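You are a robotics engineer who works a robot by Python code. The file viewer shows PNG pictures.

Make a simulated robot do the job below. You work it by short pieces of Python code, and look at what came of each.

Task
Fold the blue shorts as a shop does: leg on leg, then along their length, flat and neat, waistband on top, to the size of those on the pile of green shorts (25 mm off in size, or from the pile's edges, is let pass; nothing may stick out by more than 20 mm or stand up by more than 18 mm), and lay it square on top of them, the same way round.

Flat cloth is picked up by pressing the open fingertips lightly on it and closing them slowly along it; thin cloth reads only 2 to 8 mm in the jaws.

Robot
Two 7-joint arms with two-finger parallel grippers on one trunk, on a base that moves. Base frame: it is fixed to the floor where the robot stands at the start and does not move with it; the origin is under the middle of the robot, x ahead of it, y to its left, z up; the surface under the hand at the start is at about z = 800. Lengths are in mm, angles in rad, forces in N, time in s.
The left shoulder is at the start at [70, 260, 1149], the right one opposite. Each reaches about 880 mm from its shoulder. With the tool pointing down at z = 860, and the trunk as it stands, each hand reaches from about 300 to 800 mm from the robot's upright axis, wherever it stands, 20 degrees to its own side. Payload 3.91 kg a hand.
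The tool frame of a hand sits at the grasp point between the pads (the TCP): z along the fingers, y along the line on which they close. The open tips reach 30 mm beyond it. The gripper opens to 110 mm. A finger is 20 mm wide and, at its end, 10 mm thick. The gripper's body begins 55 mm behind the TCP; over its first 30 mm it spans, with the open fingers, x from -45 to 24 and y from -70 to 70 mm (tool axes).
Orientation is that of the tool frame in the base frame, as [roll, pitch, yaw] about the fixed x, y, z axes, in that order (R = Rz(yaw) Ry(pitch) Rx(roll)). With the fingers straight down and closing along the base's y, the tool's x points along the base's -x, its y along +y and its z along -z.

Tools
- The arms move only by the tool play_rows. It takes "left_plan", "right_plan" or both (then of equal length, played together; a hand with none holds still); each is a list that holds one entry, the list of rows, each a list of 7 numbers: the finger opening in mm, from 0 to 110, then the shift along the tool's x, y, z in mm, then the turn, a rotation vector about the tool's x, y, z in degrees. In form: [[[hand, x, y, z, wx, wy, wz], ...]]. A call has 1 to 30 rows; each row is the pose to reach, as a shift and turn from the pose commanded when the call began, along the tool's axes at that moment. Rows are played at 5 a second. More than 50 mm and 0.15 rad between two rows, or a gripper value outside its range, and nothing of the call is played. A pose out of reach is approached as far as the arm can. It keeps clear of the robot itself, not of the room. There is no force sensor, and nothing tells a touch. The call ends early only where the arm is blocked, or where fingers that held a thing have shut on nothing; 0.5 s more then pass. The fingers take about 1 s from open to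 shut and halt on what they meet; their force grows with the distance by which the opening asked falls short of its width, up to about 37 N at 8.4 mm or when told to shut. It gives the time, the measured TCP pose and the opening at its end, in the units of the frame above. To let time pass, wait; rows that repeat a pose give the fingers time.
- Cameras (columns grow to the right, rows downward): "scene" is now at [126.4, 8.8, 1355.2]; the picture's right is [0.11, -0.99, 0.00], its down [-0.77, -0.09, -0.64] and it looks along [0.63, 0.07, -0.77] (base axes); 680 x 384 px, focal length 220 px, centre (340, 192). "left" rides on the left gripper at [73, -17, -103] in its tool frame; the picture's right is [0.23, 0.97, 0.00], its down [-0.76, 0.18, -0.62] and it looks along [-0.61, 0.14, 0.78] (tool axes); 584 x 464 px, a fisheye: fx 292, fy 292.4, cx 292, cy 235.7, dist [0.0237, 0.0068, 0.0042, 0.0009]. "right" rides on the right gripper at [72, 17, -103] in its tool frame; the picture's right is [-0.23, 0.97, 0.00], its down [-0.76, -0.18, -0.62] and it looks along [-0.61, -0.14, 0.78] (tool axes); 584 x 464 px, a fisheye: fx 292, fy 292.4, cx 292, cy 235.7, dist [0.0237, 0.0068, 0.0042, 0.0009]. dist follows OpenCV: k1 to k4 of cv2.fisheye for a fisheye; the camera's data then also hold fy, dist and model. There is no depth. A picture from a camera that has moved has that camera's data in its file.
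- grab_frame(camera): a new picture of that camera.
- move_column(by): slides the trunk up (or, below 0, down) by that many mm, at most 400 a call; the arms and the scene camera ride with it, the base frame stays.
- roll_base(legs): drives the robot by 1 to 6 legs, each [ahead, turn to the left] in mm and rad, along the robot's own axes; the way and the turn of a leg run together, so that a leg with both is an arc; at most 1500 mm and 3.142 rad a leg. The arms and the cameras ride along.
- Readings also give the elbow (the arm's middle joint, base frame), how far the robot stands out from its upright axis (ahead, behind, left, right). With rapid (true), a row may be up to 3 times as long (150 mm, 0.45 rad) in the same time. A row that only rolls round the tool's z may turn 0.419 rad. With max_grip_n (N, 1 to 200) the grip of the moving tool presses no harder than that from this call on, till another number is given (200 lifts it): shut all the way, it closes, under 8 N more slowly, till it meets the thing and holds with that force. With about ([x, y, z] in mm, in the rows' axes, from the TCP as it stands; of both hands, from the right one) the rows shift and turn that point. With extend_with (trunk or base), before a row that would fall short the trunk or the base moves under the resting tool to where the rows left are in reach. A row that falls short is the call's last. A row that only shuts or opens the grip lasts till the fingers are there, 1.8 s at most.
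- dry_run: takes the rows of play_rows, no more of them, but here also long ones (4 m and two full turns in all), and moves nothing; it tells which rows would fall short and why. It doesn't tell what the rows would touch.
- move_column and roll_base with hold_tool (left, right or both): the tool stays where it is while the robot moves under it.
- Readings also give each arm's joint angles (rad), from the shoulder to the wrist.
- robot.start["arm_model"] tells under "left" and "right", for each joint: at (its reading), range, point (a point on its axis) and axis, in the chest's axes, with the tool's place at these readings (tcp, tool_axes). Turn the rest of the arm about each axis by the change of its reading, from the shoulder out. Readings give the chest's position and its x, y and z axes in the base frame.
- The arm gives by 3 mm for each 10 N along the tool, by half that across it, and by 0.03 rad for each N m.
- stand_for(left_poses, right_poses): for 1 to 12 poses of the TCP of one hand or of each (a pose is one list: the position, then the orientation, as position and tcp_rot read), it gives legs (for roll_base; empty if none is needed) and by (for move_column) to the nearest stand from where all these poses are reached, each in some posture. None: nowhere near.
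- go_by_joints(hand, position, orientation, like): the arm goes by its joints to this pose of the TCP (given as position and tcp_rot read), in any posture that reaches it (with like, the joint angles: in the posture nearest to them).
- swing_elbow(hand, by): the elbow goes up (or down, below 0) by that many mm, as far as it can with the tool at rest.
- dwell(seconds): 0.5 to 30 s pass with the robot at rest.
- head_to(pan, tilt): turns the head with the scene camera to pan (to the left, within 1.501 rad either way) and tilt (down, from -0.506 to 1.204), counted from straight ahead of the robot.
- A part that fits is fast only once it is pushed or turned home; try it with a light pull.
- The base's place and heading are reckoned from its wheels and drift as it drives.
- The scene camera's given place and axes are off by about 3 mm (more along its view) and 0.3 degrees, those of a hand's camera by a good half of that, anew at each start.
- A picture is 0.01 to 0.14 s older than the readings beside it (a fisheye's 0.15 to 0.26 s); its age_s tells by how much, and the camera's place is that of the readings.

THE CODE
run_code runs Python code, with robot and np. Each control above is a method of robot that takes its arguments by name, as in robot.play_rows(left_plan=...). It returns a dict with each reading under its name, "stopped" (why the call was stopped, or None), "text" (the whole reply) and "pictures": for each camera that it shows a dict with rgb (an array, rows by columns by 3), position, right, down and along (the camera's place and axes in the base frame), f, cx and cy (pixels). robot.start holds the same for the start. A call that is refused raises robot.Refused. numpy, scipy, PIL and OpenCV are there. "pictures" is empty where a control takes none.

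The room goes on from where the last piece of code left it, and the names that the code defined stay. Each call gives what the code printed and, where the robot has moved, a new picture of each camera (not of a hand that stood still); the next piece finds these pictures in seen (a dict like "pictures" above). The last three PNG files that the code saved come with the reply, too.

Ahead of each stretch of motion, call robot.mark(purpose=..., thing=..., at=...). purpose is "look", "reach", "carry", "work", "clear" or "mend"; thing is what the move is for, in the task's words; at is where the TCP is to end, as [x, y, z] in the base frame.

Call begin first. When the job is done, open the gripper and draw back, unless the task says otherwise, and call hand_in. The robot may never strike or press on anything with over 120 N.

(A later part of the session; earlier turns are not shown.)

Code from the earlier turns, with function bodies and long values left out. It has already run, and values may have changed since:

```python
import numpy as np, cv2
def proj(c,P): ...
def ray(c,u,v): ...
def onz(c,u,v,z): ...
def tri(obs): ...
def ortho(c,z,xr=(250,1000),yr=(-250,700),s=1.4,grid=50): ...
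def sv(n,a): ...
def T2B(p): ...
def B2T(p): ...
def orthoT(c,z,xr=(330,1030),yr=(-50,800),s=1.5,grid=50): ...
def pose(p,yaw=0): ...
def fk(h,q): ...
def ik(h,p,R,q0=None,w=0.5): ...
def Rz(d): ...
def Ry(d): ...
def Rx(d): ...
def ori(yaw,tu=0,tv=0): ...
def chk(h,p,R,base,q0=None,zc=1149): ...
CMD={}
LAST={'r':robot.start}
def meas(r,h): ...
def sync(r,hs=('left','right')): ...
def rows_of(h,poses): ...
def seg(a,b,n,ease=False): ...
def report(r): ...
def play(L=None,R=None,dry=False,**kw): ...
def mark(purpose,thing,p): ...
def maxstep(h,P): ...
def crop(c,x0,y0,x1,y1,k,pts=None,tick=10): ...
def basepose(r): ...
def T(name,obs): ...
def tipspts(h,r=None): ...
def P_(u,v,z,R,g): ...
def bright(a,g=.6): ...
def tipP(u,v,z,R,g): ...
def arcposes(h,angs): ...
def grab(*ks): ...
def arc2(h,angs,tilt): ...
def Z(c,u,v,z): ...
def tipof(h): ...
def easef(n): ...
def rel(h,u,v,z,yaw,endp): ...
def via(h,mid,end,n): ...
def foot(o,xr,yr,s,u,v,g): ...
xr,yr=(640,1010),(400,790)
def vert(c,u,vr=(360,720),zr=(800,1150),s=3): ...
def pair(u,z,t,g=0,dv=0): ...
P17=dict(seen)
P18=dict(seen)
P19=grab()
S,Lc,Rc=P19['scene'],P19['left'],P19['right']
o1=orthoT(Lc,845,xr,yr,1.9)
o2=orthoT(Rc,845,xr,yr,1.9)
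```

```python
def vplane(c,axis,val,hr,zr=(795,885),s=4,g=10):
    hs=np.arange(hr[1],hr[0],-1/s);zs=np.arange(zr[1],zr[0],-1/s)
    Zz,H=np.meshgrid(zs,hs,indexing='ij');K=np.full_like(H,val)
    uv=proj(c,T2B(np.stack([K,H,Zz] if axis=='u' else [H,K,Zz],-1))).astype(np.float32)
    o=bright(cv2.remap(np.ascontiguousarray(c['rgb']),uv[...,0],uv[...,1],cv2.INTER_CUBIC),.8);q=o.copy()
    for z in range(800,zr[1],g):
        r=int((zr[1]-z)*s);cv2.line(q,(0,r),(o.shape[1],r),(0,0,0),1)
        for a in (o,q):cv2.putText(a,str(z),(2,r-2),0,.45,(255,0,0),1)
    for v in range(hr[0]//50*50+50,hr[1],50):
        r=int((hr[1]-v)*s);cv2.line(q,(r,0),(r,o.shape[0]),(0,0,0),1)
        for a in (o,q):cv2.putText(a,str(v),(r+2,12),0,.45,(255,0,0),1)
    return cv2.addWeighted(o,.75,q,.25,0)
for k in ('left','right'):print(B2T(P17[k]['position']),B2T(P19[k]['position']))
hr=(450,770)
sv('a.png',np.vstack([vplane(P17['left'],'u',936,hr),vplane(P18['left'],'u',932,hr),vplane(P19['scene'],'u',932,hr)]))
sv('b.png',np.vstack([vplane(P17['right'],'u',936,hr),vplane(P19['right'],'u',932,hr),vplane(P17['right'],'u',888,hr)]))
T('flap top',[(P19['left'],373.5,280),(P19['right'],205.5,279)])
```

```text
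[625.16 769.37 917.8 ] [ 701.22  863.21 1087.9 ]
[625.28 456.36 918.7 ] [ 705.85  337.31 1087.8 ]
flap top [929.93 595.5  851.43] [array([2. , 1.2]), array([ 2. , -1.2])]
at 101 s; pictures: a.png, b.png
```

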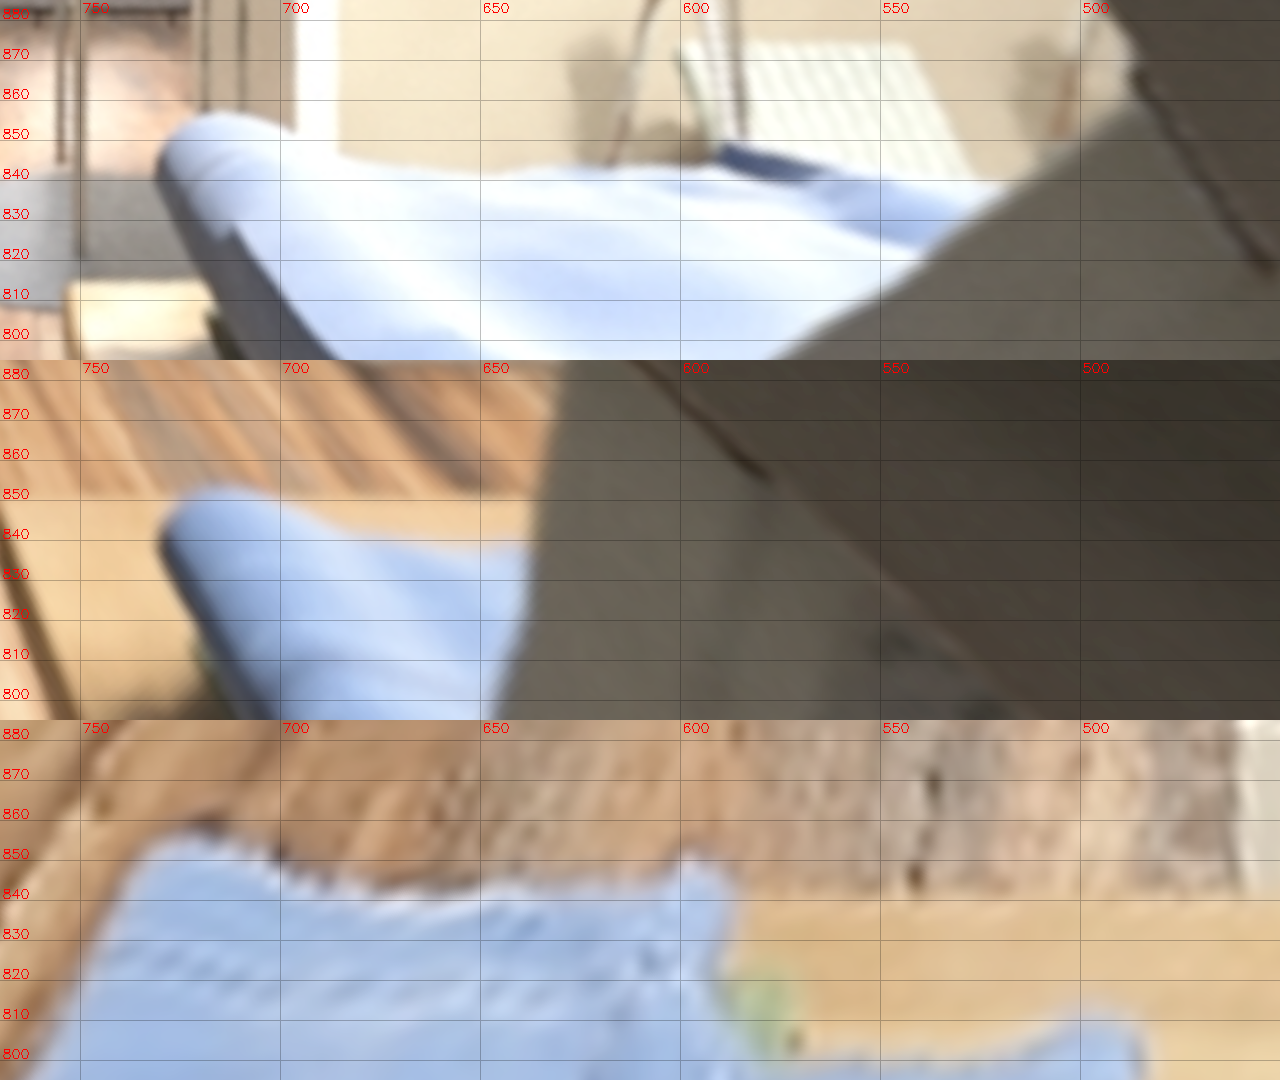

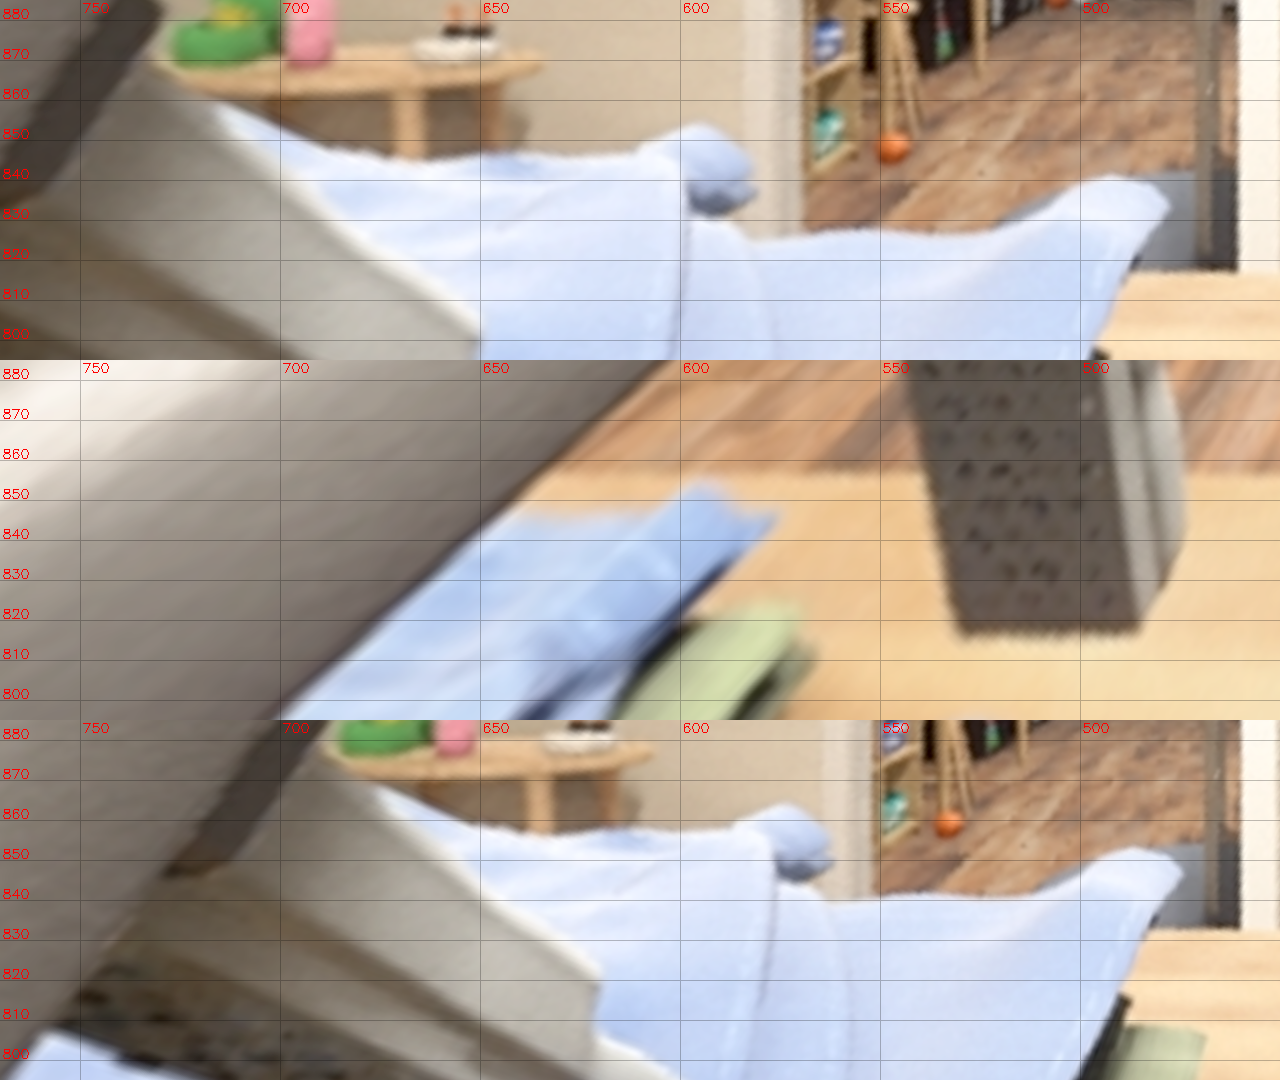

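```python
qL=np.array(LAST['r']['left_joint angles'])
q=chk('left',[890,711,862],ori(-90),(217,417,1.2),qL)
mark('reach','blue shorts',[890,711,867])
r=robot.roll_base(legs=[[50,np.deg2rad(-12)]]);LAST['r']=r;sync(r);report(r);print(basepose(r))
L=via('left',[885,705,975],P_(888,711,905,ori(-90),42),8)
print(maxstep('left',L));d=play(L+[P_(888,711,858,ori(-90),42)],dry=True)
if 'every row' in d['text']: r=play(L)
```

```text
left [890 711 862] (217, 417, 1.2) err 0.0 [ 1.75  0.22 -2.35  0.89 -1.06  0.58  0.73]
t 102.7 stopped None base [324.5, 331.9, -0.27] chest [326.8, 334.4, 1149.6]
left [852.7 669.4 989.9] cmd [852.7 669.4 989.9] angerr 0.0 gap 110.1 [2.032, 0.41, -2.14, 1.417, -1.124, 0.354, 0.784] elbow [ 607.  808. 1293.]
right [777.4 296.9 989.3] cmd [777.4 296.9 989.3] angerr 0.0 gap 110.1 [2.073, 0.236, -2.035, 1.728, -1.183, 0.257, 1.689] elbow [ 630.  100. 1318.]
[216.16 410.77   1.13]
(np.float64(16.5), 0.043)
every row is in reach
t 104.9 stopped None base [324.5, 331.9, -0.27] chest [327.1, 333.7, 1149.6]
left [888.  710.4 904.7] cmd [888. 711. 905.] angerr 0.1 gap 42.3 [1.812, 0.246, -2.288, 0.908, -1.171, 0.581, 0.675] elbow [ 648.  752. 1219.]
right [777.8 296.5 989. ] cmd [777.4 296.9 989.3] angerr 0.1 gap 110.1 [2.073, 0.236, -2.035, 1.728, -1.183, 0.257, 1.689] elbow [ 629.  101. 1318.]
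at 105 s; pictures: scene, right, left
```

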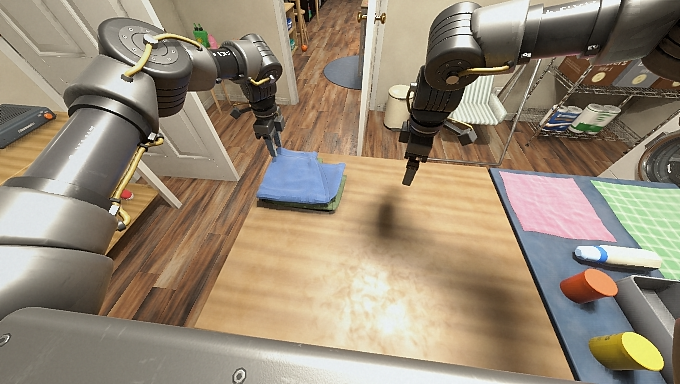

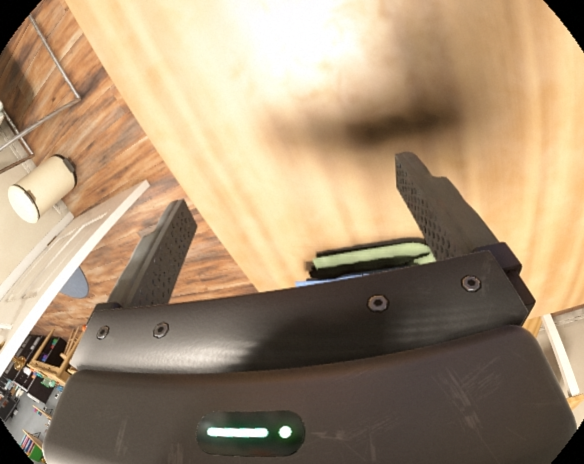

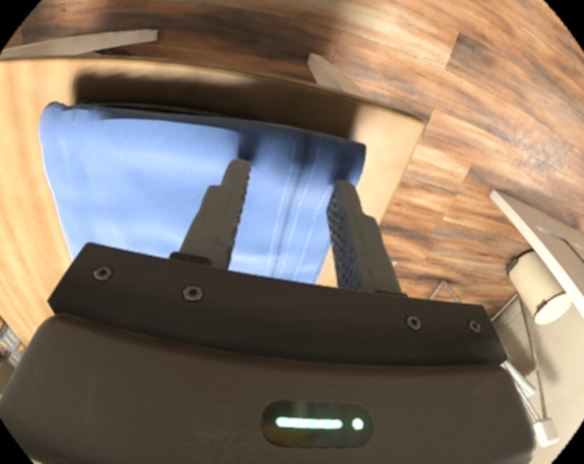

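```python
P20=dict(seen)
o=bright(orthoT(P20['left'],848,xr,yr,2.8),.8)
for u in (888-26,888+26): cv2.rectangle(o,(int((yr[1]-721)*2.8),int((xr[1]-u-5)*2.8)),(int((yr[1]-701)*2.8),int((xr[1]-u+5)*2.8)),(255,0,0),1)
sv('a.png',o);sv('b.png',orthoT(P20['scene'],845,xr,yr,2.8));sv('c.png',crop(P20['scene'],245,135,360,220,11))
```

```text
at 105 s; pictures: a.png, b.png, c.png
```

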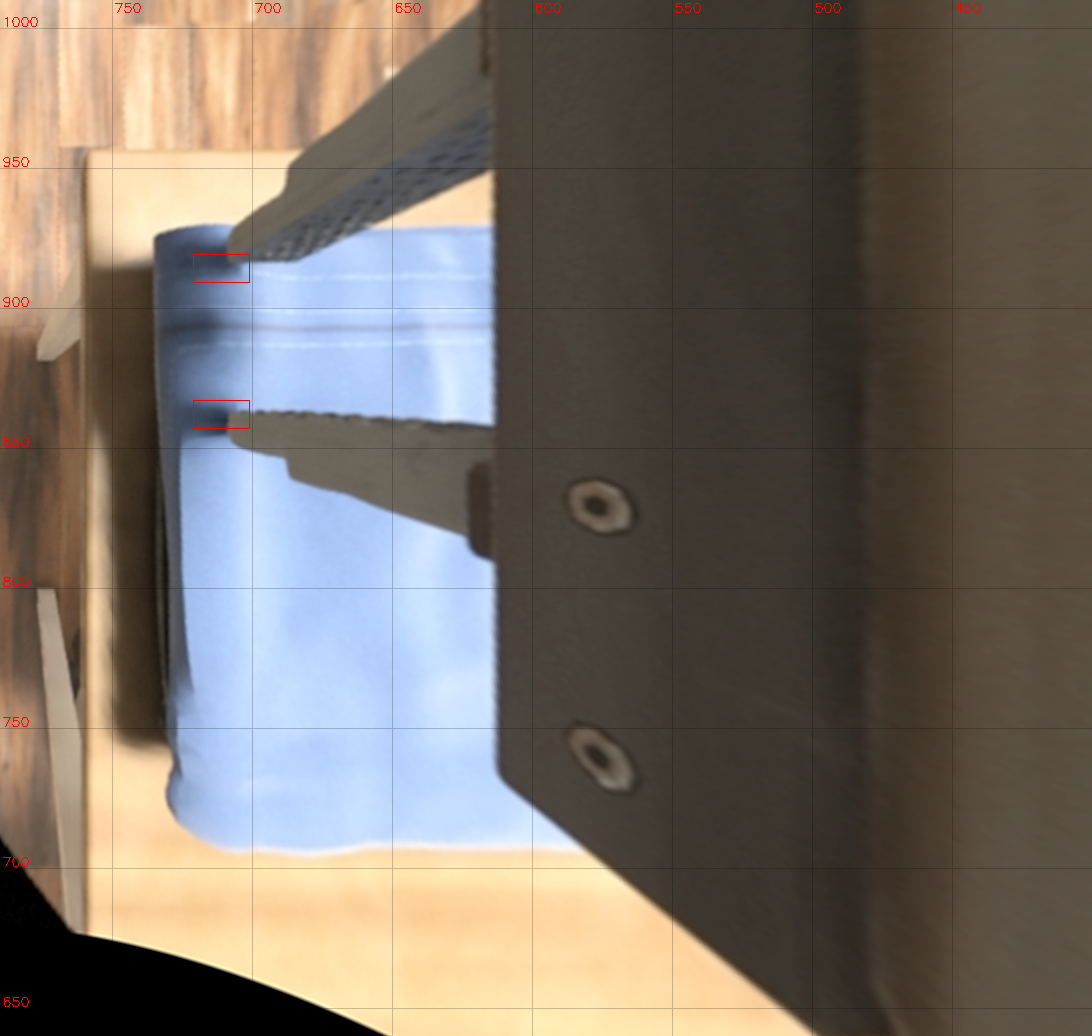

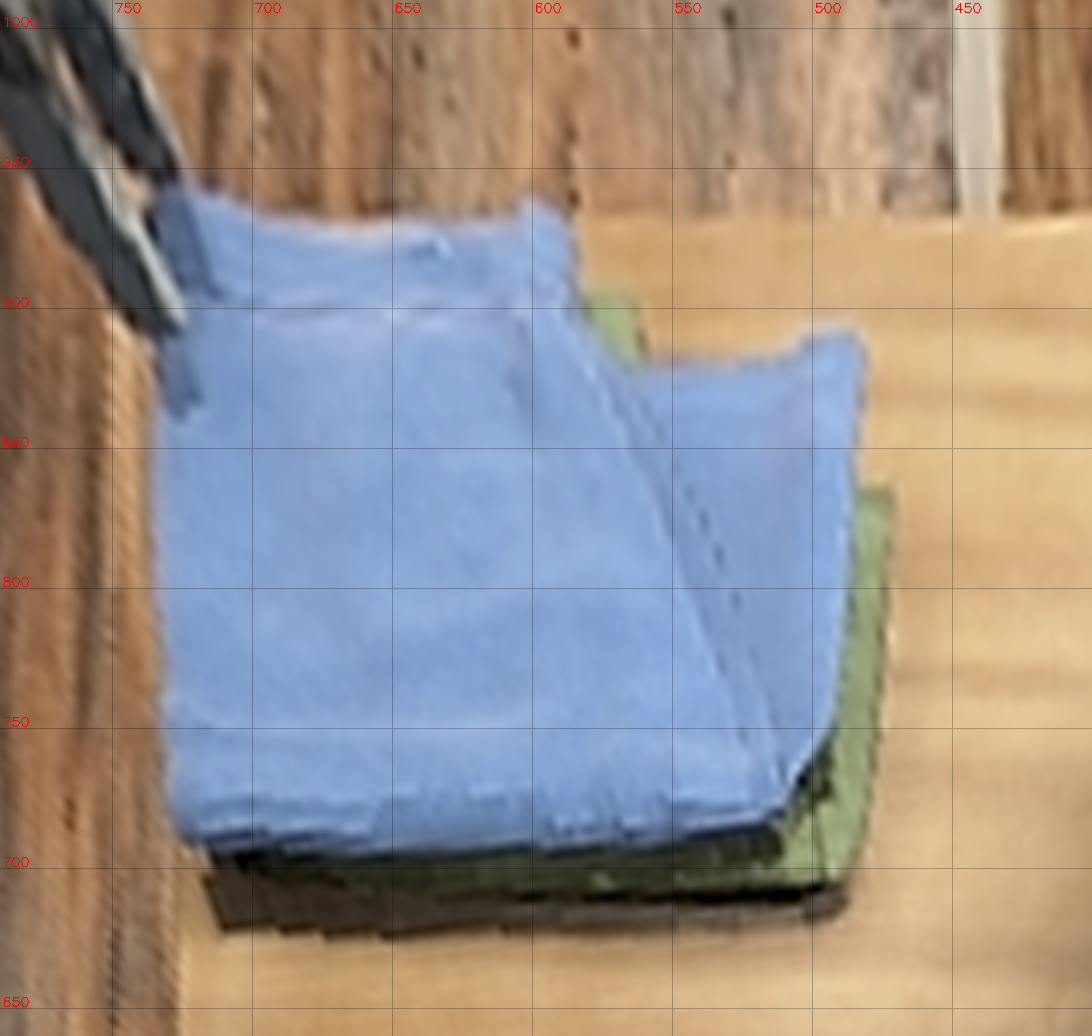

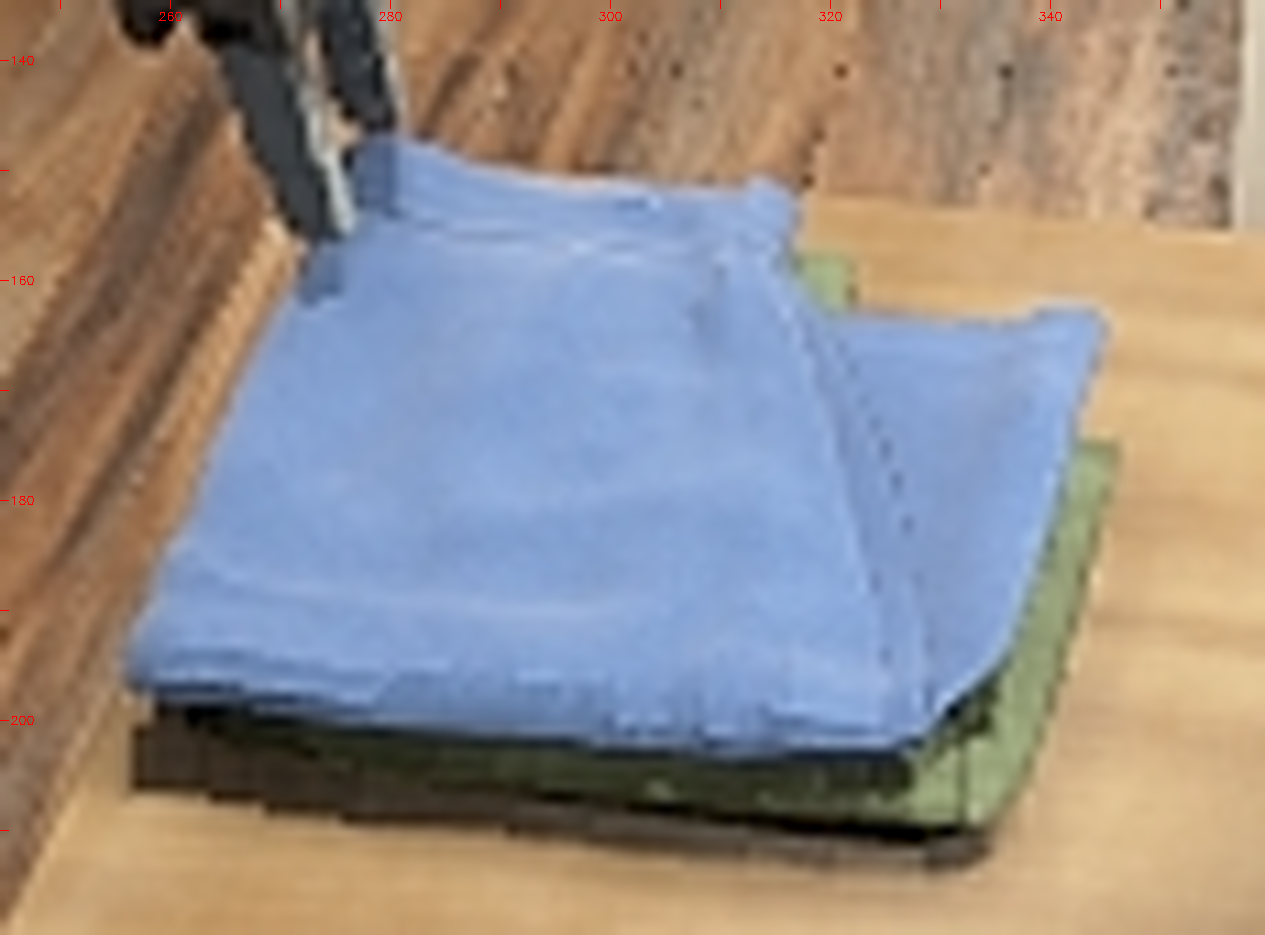

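```python
mark('work','blue shorts',[889,715,864])
L=[P_(889,715,z,ori(-90),42) for z in (894,884,876,869,864,861)]
r=play(L)
```

```text
t 106.4 stopped None base [324.5, 331.9, -0.27] chest [326.8, 333.7, 1149.6]
left [888.9 714.9 862.1] cmd [889. 715. 861.] angerr 0.1 gap 42.0 [1.731, 0.246, -2.286, 0.871, -1.122, 0.543, 0.672] elbow [ 652.  753. 1189.]
right [777.6 296.4 989.1] cmd [777.4 296.9 989.3] angerr 0.1 gap 110.1 [2.073, 0.236, -2.035, 1.728, -1.183, 0.255, 1.689] elbow [ 629.  101. 1318.]
at 106 s; pictures: scene, left
```

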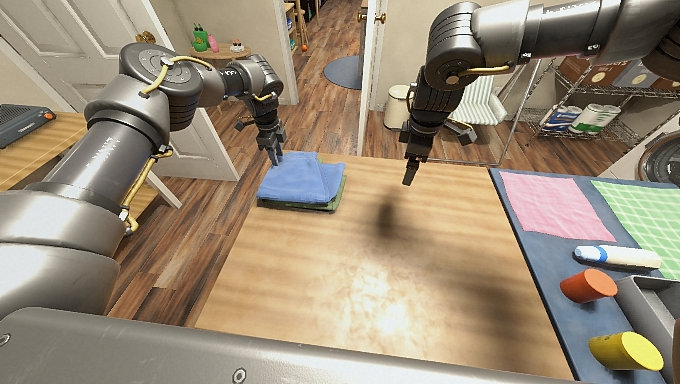

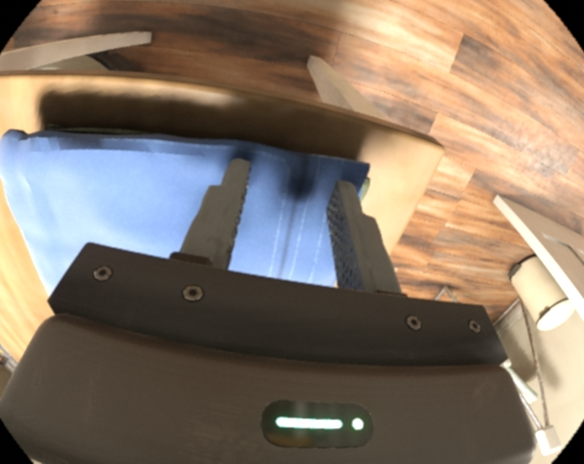

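```python
r=play([P_(889,715,z,ori(-90),42) for z in (858,856.5)])
robot.dwell(seconds=2.0)
mark('clear','blue shorts',[800,745,1010])
L=[P_(889,715,z,ori(-90),42) for z in (863,873,887,905)]
L+=seg(L[-1],P_(815,730,1010,ori(-90,0),110),7)
r=play(L)
```

```text
t 107.0 stopped None base [324.5, 331.9, -0.27] chest [326.3, 333.7, 1149.6]
left [888.7 714.8 859.1] cmd [889.  715.  856.5] angerr 0.1 gap 42.0 [1.724, 0.246, -2.286, 0.867, -1.117, 0.541, 0.672] elbow [ 652.  752. 1187.]
right [777.3 296.2 989.3] cmd [777.4 296.9 989.3] angerr 0.2 gap 110.1 [2.073, 0.236, -2.035, 1.728, -1.183, 0.255, 1.689] elbow [ 629.  101. 1318.]
t 111.8 stopped None base [324.5, 331.9, -0.27] chest [327.2, 334.1, 1149.5]
left [ 815.3  729.8 1010. ] cmd [ 815.  730. 1010.] angerr 0.1 gap 109.5 [2.082, 0.464, -2.176, 1.375, -1.309, 0.511, 0.82] elbow [ 593.  828. 1305.]
right [777.8 296.8 989.1] cmd [777.4 296.9 989.3] angerr 0.0 gap 110.1 [2.073, 0.236, -2.035, 1.728, -1.183, 0.257, 1.689] elbow [ 629.  101. 1318.]
at 112 s; pictures: scene, left
```

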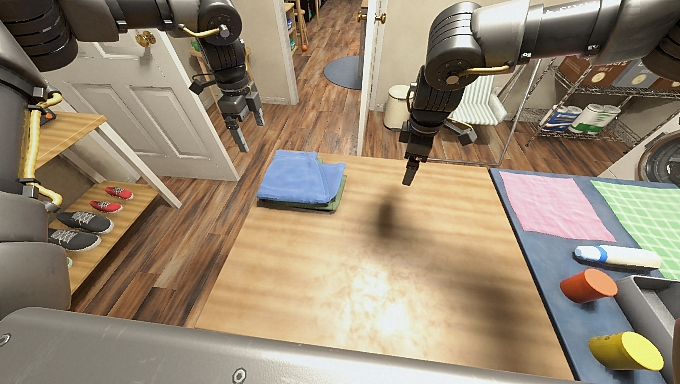

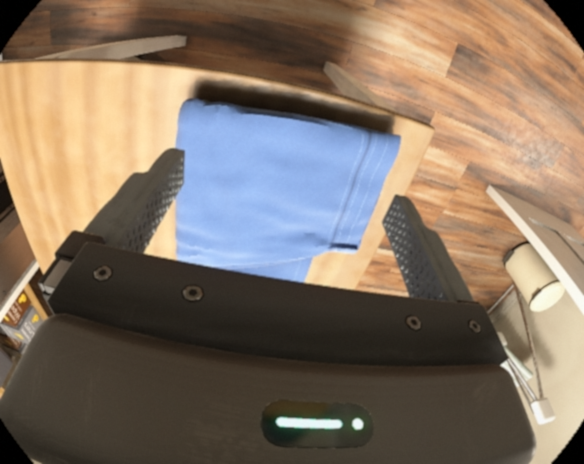

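```python
P21=dict(seen)
pile=[(707,712),(707,500),(720,485),(857,470),(857,488),(871,488),(871,552),(926,565),(926,718)]
def over(o,s=2.8):
    cv2.polylines(o,[np.array([[(yr[1]-v)*s,(xr[1]-u)*s] for u,v in pile],np.int32)],True,(255,0,0),1);return o
sv('a.png',over(bright(orthoT(P21['left'],843,xr,yr,2.8),.85)))
sv('b.png',over(orthoT(P21['scene'],845,xr,yr,2.8)))
sv('c.png',np.vstack([vplane(P20['scene'],'u',932,hr),vplane(P21['scene'],'u',932,hr),vplane(P21['left'],'u',929,hr)]))
```

```text
at 112 s; pictures: a.png, b.png, c.png
```

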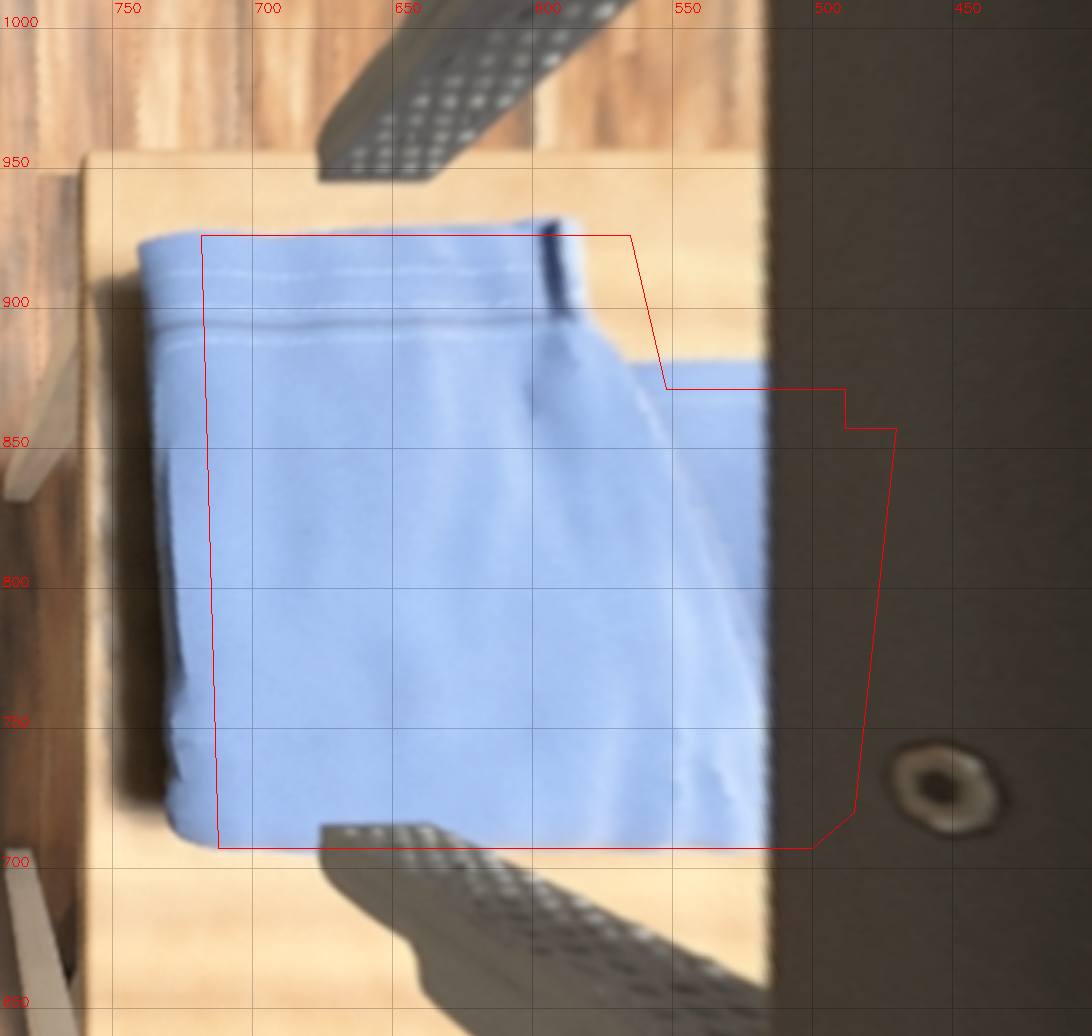

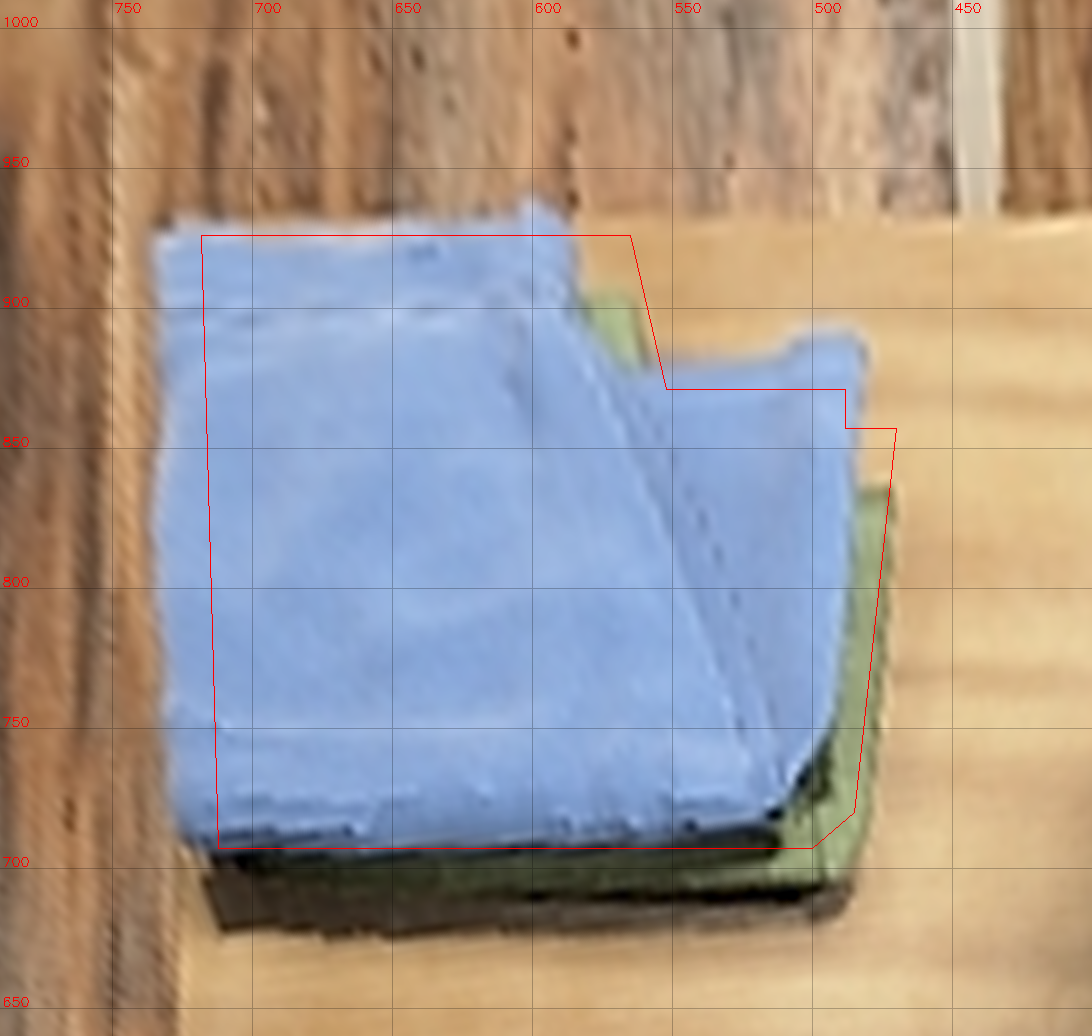

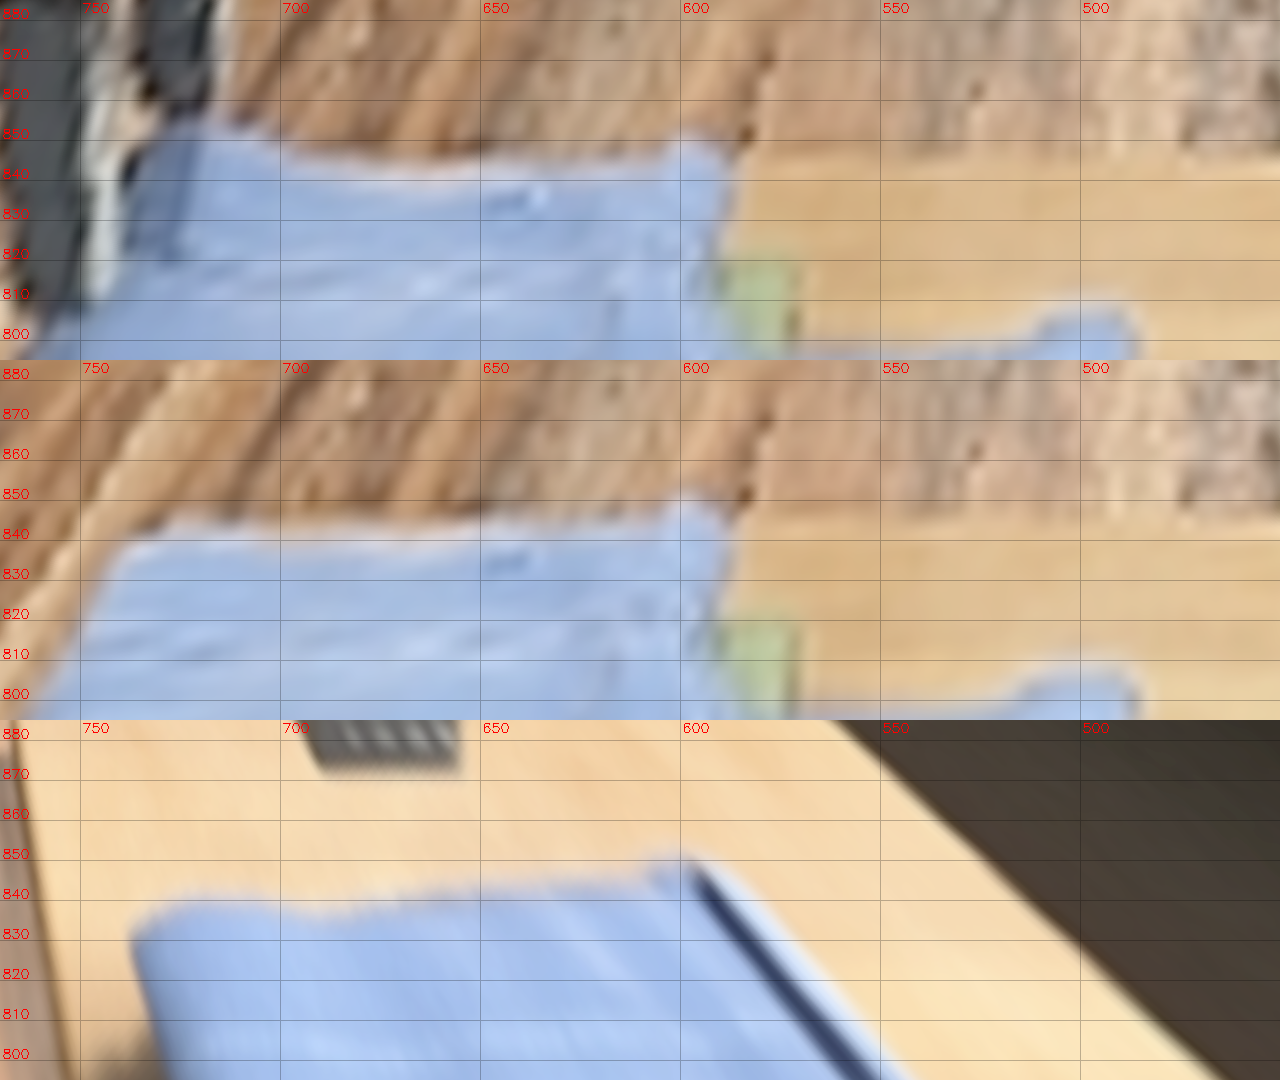

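```python
L=via('left',[806,600,985],P_(806,602,885,ori(-90),110),9)+[P_(806,602,z,ori(-90),110) for z in (875,868,863)]
print(maxstep('left',L));d=play(L,dry=True)
if 'every row' in d['text']:
    mark('reach','blue shorts',[806,602,863]);r=play(L)
```

```text
(np.float64(26.4), 0.0)
every row is in reach
t 114.6 stopped None base [324.5, 331.9, -0.27] chest [326.6, 333.8, 1148.8]
left [806.2 601.7 864.4] cmd [806. 602. 863.] angerr 0.1 gap 109.2 [1.784, 0.278, -2.086, 1.419, -1.15, 0.269, 1.126] elbow [ 647.  760. 1212.]
right [777.4 296.4 989.2] cmd [777.4 296.9 989.3] angerr 0.2 gap 110.1 [2.073, 0.236, -2.033, 1.728, -1.183, 0.257, 1.688] elbow [ 629.  101. 1317.]
at 115 s; pictures: scene, left
```

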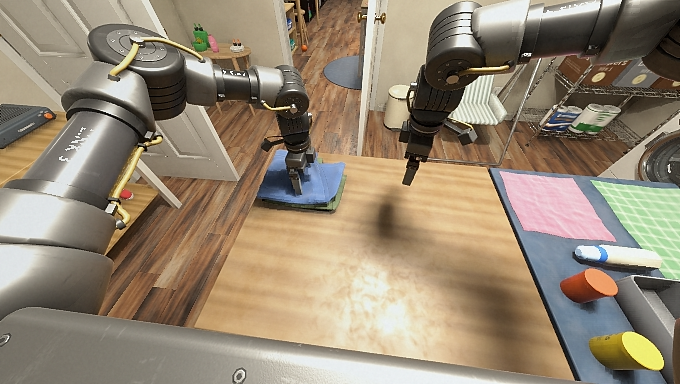

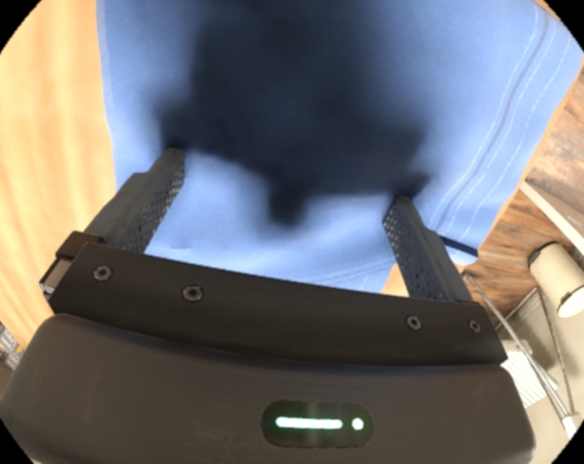

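```python
P22=dict(seen)
mark('carry','blue shorts',[806,590,863])
r=play([P_(806,602-s,862.5,ori(-90),110) for s in (1,3,5.5,8,10.5,12)])
P23=grab('scene','left','right')
sv('a.png',np.hstack([over(orthoT(P22['scene'],845,xr,yr,1.9),1.9),over(orthoT(P23['scene'],845,xr,yr,1.9),1.9)]))
```

```text
t 116.1 stopped None base [324.5, 331.9, -0.27] chest [326.9, 334.0, 1148.7]
left [806.2 591.3 863. ] cmd [806.  590.  862.5] angerr 0.2 gap 109.5 [1.777, 0.253, -2.079, 1.407, -1.155, 0.269, 1.141] elbow [ 650.  751. 1211.]
right [777.6 296.7 989.2] cmd [777.4 296.9 989.3] angerr 0.1 gap 110.1 [2.075, 0.236, -2.033, 1.728, -1.183, 0.257, 1.688] elbow [ 629.  101. 1317.]
at 117 s; pictures: scene, left, a.png
```

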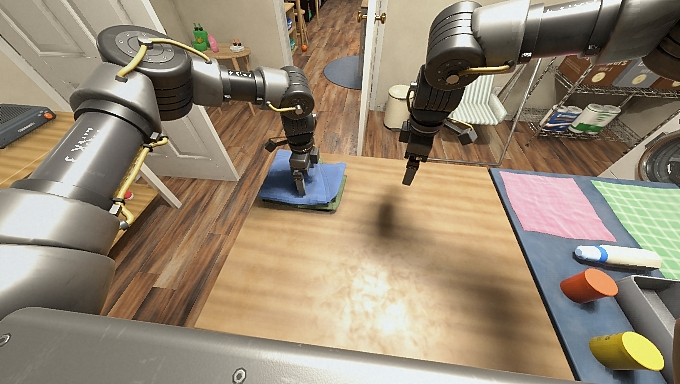

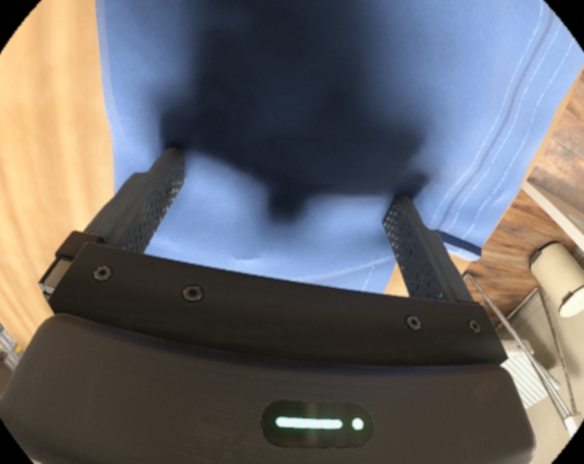

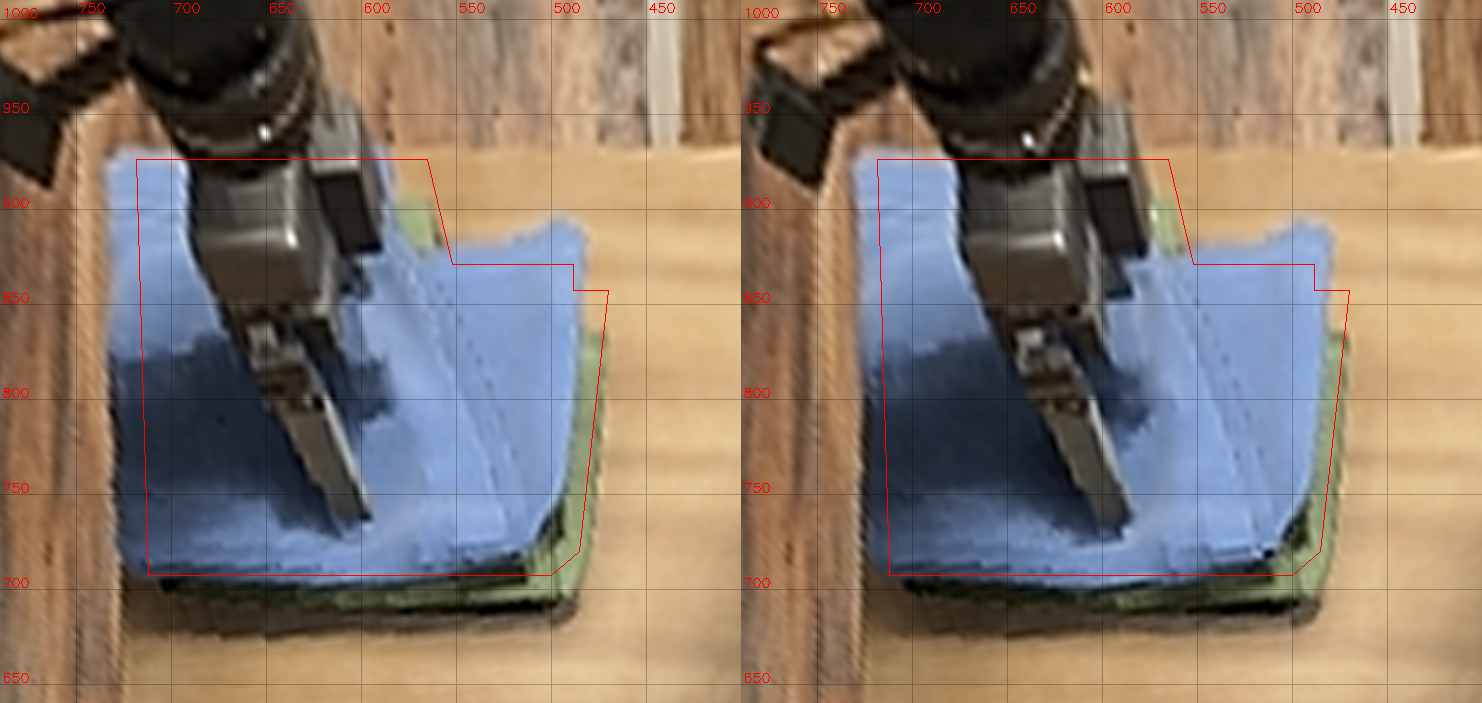

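```python
def edges(c,z,us):
    s=4;o=orthoT(c,z,(640,1010),(400,790),s,0).astype(float);bl=(o[...,2]-o[...,0])/(o.sum(-1)+1)
    out=[]
    for u in us:
        r=int((1010-u)*s);p=bl[r-10:r+10].mean(0);i=np.where(p>0.04)[0]
        out.append((u,790-i[0]/s,790-i[-1]/s))
    return out
for P in (P21,P22,P23): print(edges(P['scene'],845,(730,770,830,870,910)))
sv('a.png',np.hstack([over(bright(orthoT(P22['left'],845,xr,yr,1.9),.7),1.9),over(bright(orthoT(P23['left'],845,xr,yr,1.9),.7),1.9)]))
sv('b.png',np.vstack([crop(P22['scene'],245,135,360,220,7),crop(P23['scene'],245,135,360,220,7)]))
```

```text
[(730, np.float64(728.5), np.float64(502.25)), (770, np.float64(729.75), np.float64(489.75)), (830, np.float64(733.25), np.float64(485.0)), (870, np.float64(730.25), np.float64(483.75)), (910, np.float64(732.5), np.float64(586.0))]
[(730, np.float64(726.5), np.float64(503.0)), (770, np.float64(726.5), np.float64(490.25)), (830, np.float64(731.75), np.float64(485.0)), (870, np.float64(729.5), np.float64(484.25)), (910, np.float64(731.75), np.float64(587.5))]
[(730, np.float64(723.25), np.float64(500.0)), (770, np.float64(722.25), np.float64(487.75)), (830, np.float64(726.25), np.float64(482.75)), (870, np.float64(725.25), np.float64(481.75)), (910, np.float64(728.5), np.float64(671.5))]
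at 117 s; pictures: a.png, b.png
```

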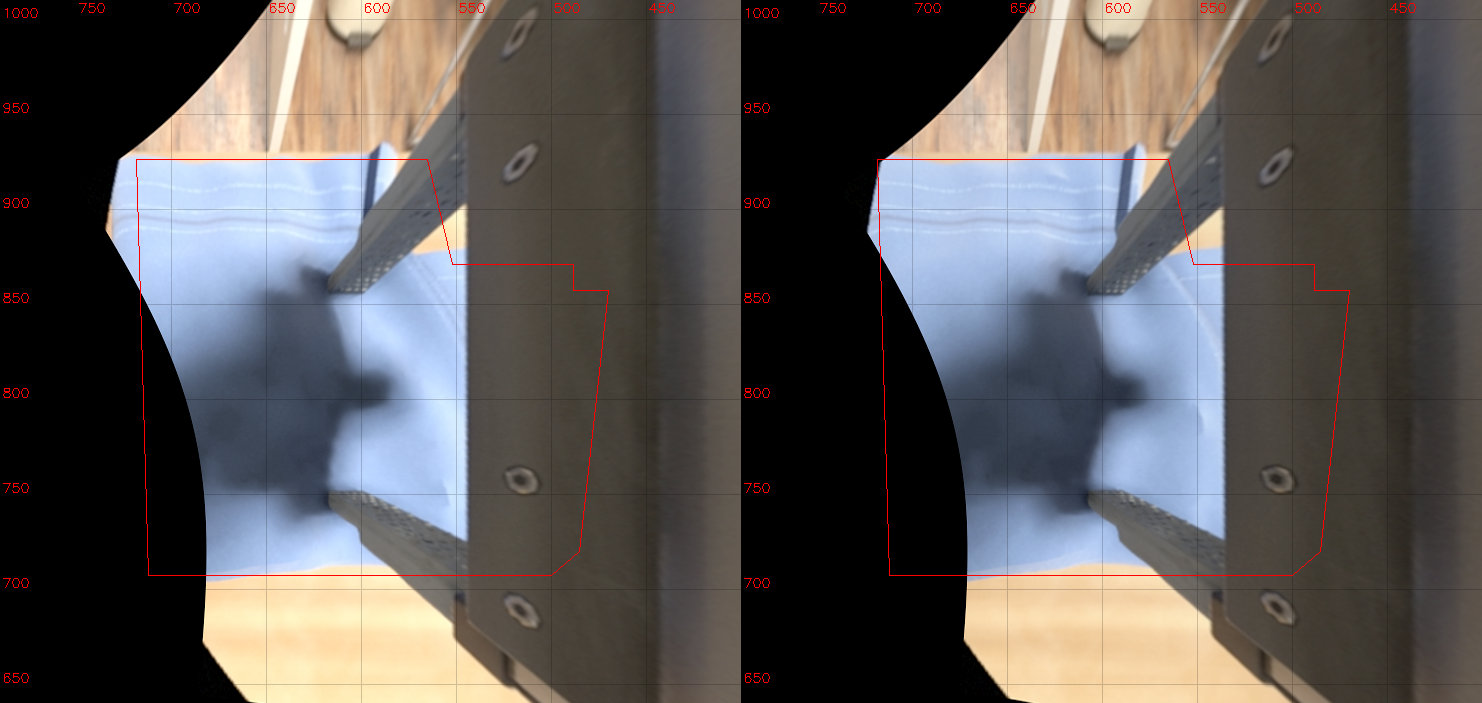

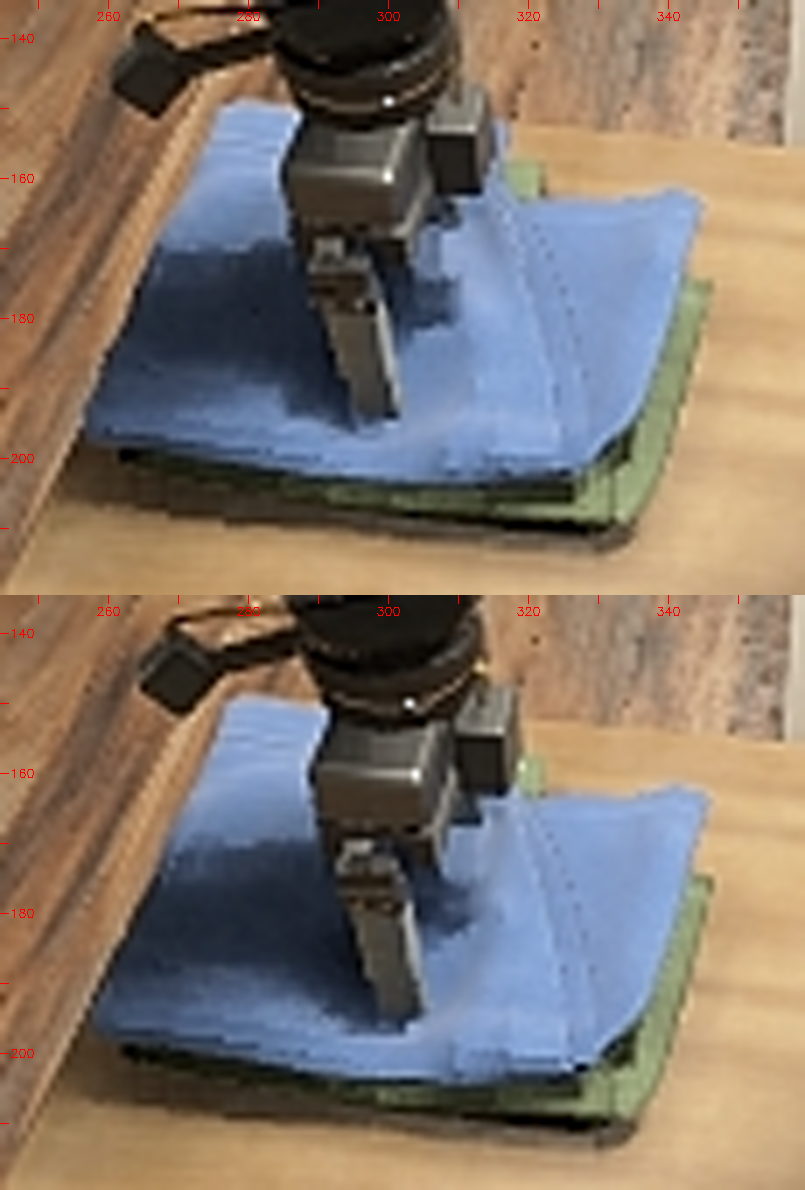

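```python
r=play([P_(806,v,862.5,ori(-90),110) for v in (588.5,587)])
mark('clear','blue shorts',[790,700,1030])
L=[P_(806,588,z,ori(-90),110) for z in (867,876,890,908)]
L+=seg(L[-1],P_(790,700,1030,ori(-90),110),7)
r=play(L)
P24=grab('scene','left','right')
print(edges(P24['scene'],845,(730,770,830,870,910)))
sv('a.png',over(bright(orthoT(P24['left'],843,xr,yr,2.8),.85)))
sv('b.png',over(orthoT(P24['scene'],845,xr,yr,2.8)))
sv('c.png',crop(P24['scene'],245,135,360,220,11))
```

```text
t 117.3 stopped None base [324.5, 331.9, -0.27] chest [326.9, 334.0, 1148.7]
left [806.3 587.4 862.8] cmd [806.  587.  862.5] angerr 0.2 gap 109.5 [1.775, 0.246, -2.075, 1.403, -1.157, 0.269, 1.145] elbow [ 650.  748. 1210.]
right [777.7 296.6 989.2] cmd [777.4 296.9 989.3] angerr 0.0 gap 110.1 [2.075, 0.236, -2.033, 1.728, -1.183, 0.258, 1.688] elbow [ 629.  101. 1317.]
t 120.1 stopped None base [324.5, 331.9, -0.27] chest [327.0, 333.7, 1150.1]
left [ 790.1  700.  1030.1] cmd [ 790.  700. 1030.] angerr 0.1 gap 109.5 [2.15, 0.461, -2.164, 1.522, -1.288, 0.527, 0.962] elbow [ 582.  827. 1328.]
right [777.7 296.4 989. ] cmd [777.4 296.9 989.3] angerr 0.2 gap 110.1 [2.072, 0.236, -2.035, 1.728, -1.183, 0.255, 1.689] elbow [ 630.  100. 1318.]
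[(730, np.float64(726.0), np.float64(500.25)), (770, np.float64(725.75), np.float64(488.75)), (830, np.float64(728.0), np.float64(483.5)), (870, np.float64(726.5), np.float64(482.75)), (910, np.float64(728.75), np.float64(582.5))]
at 120 s; pictures: scene, left, a.png, b.png, c.png
```

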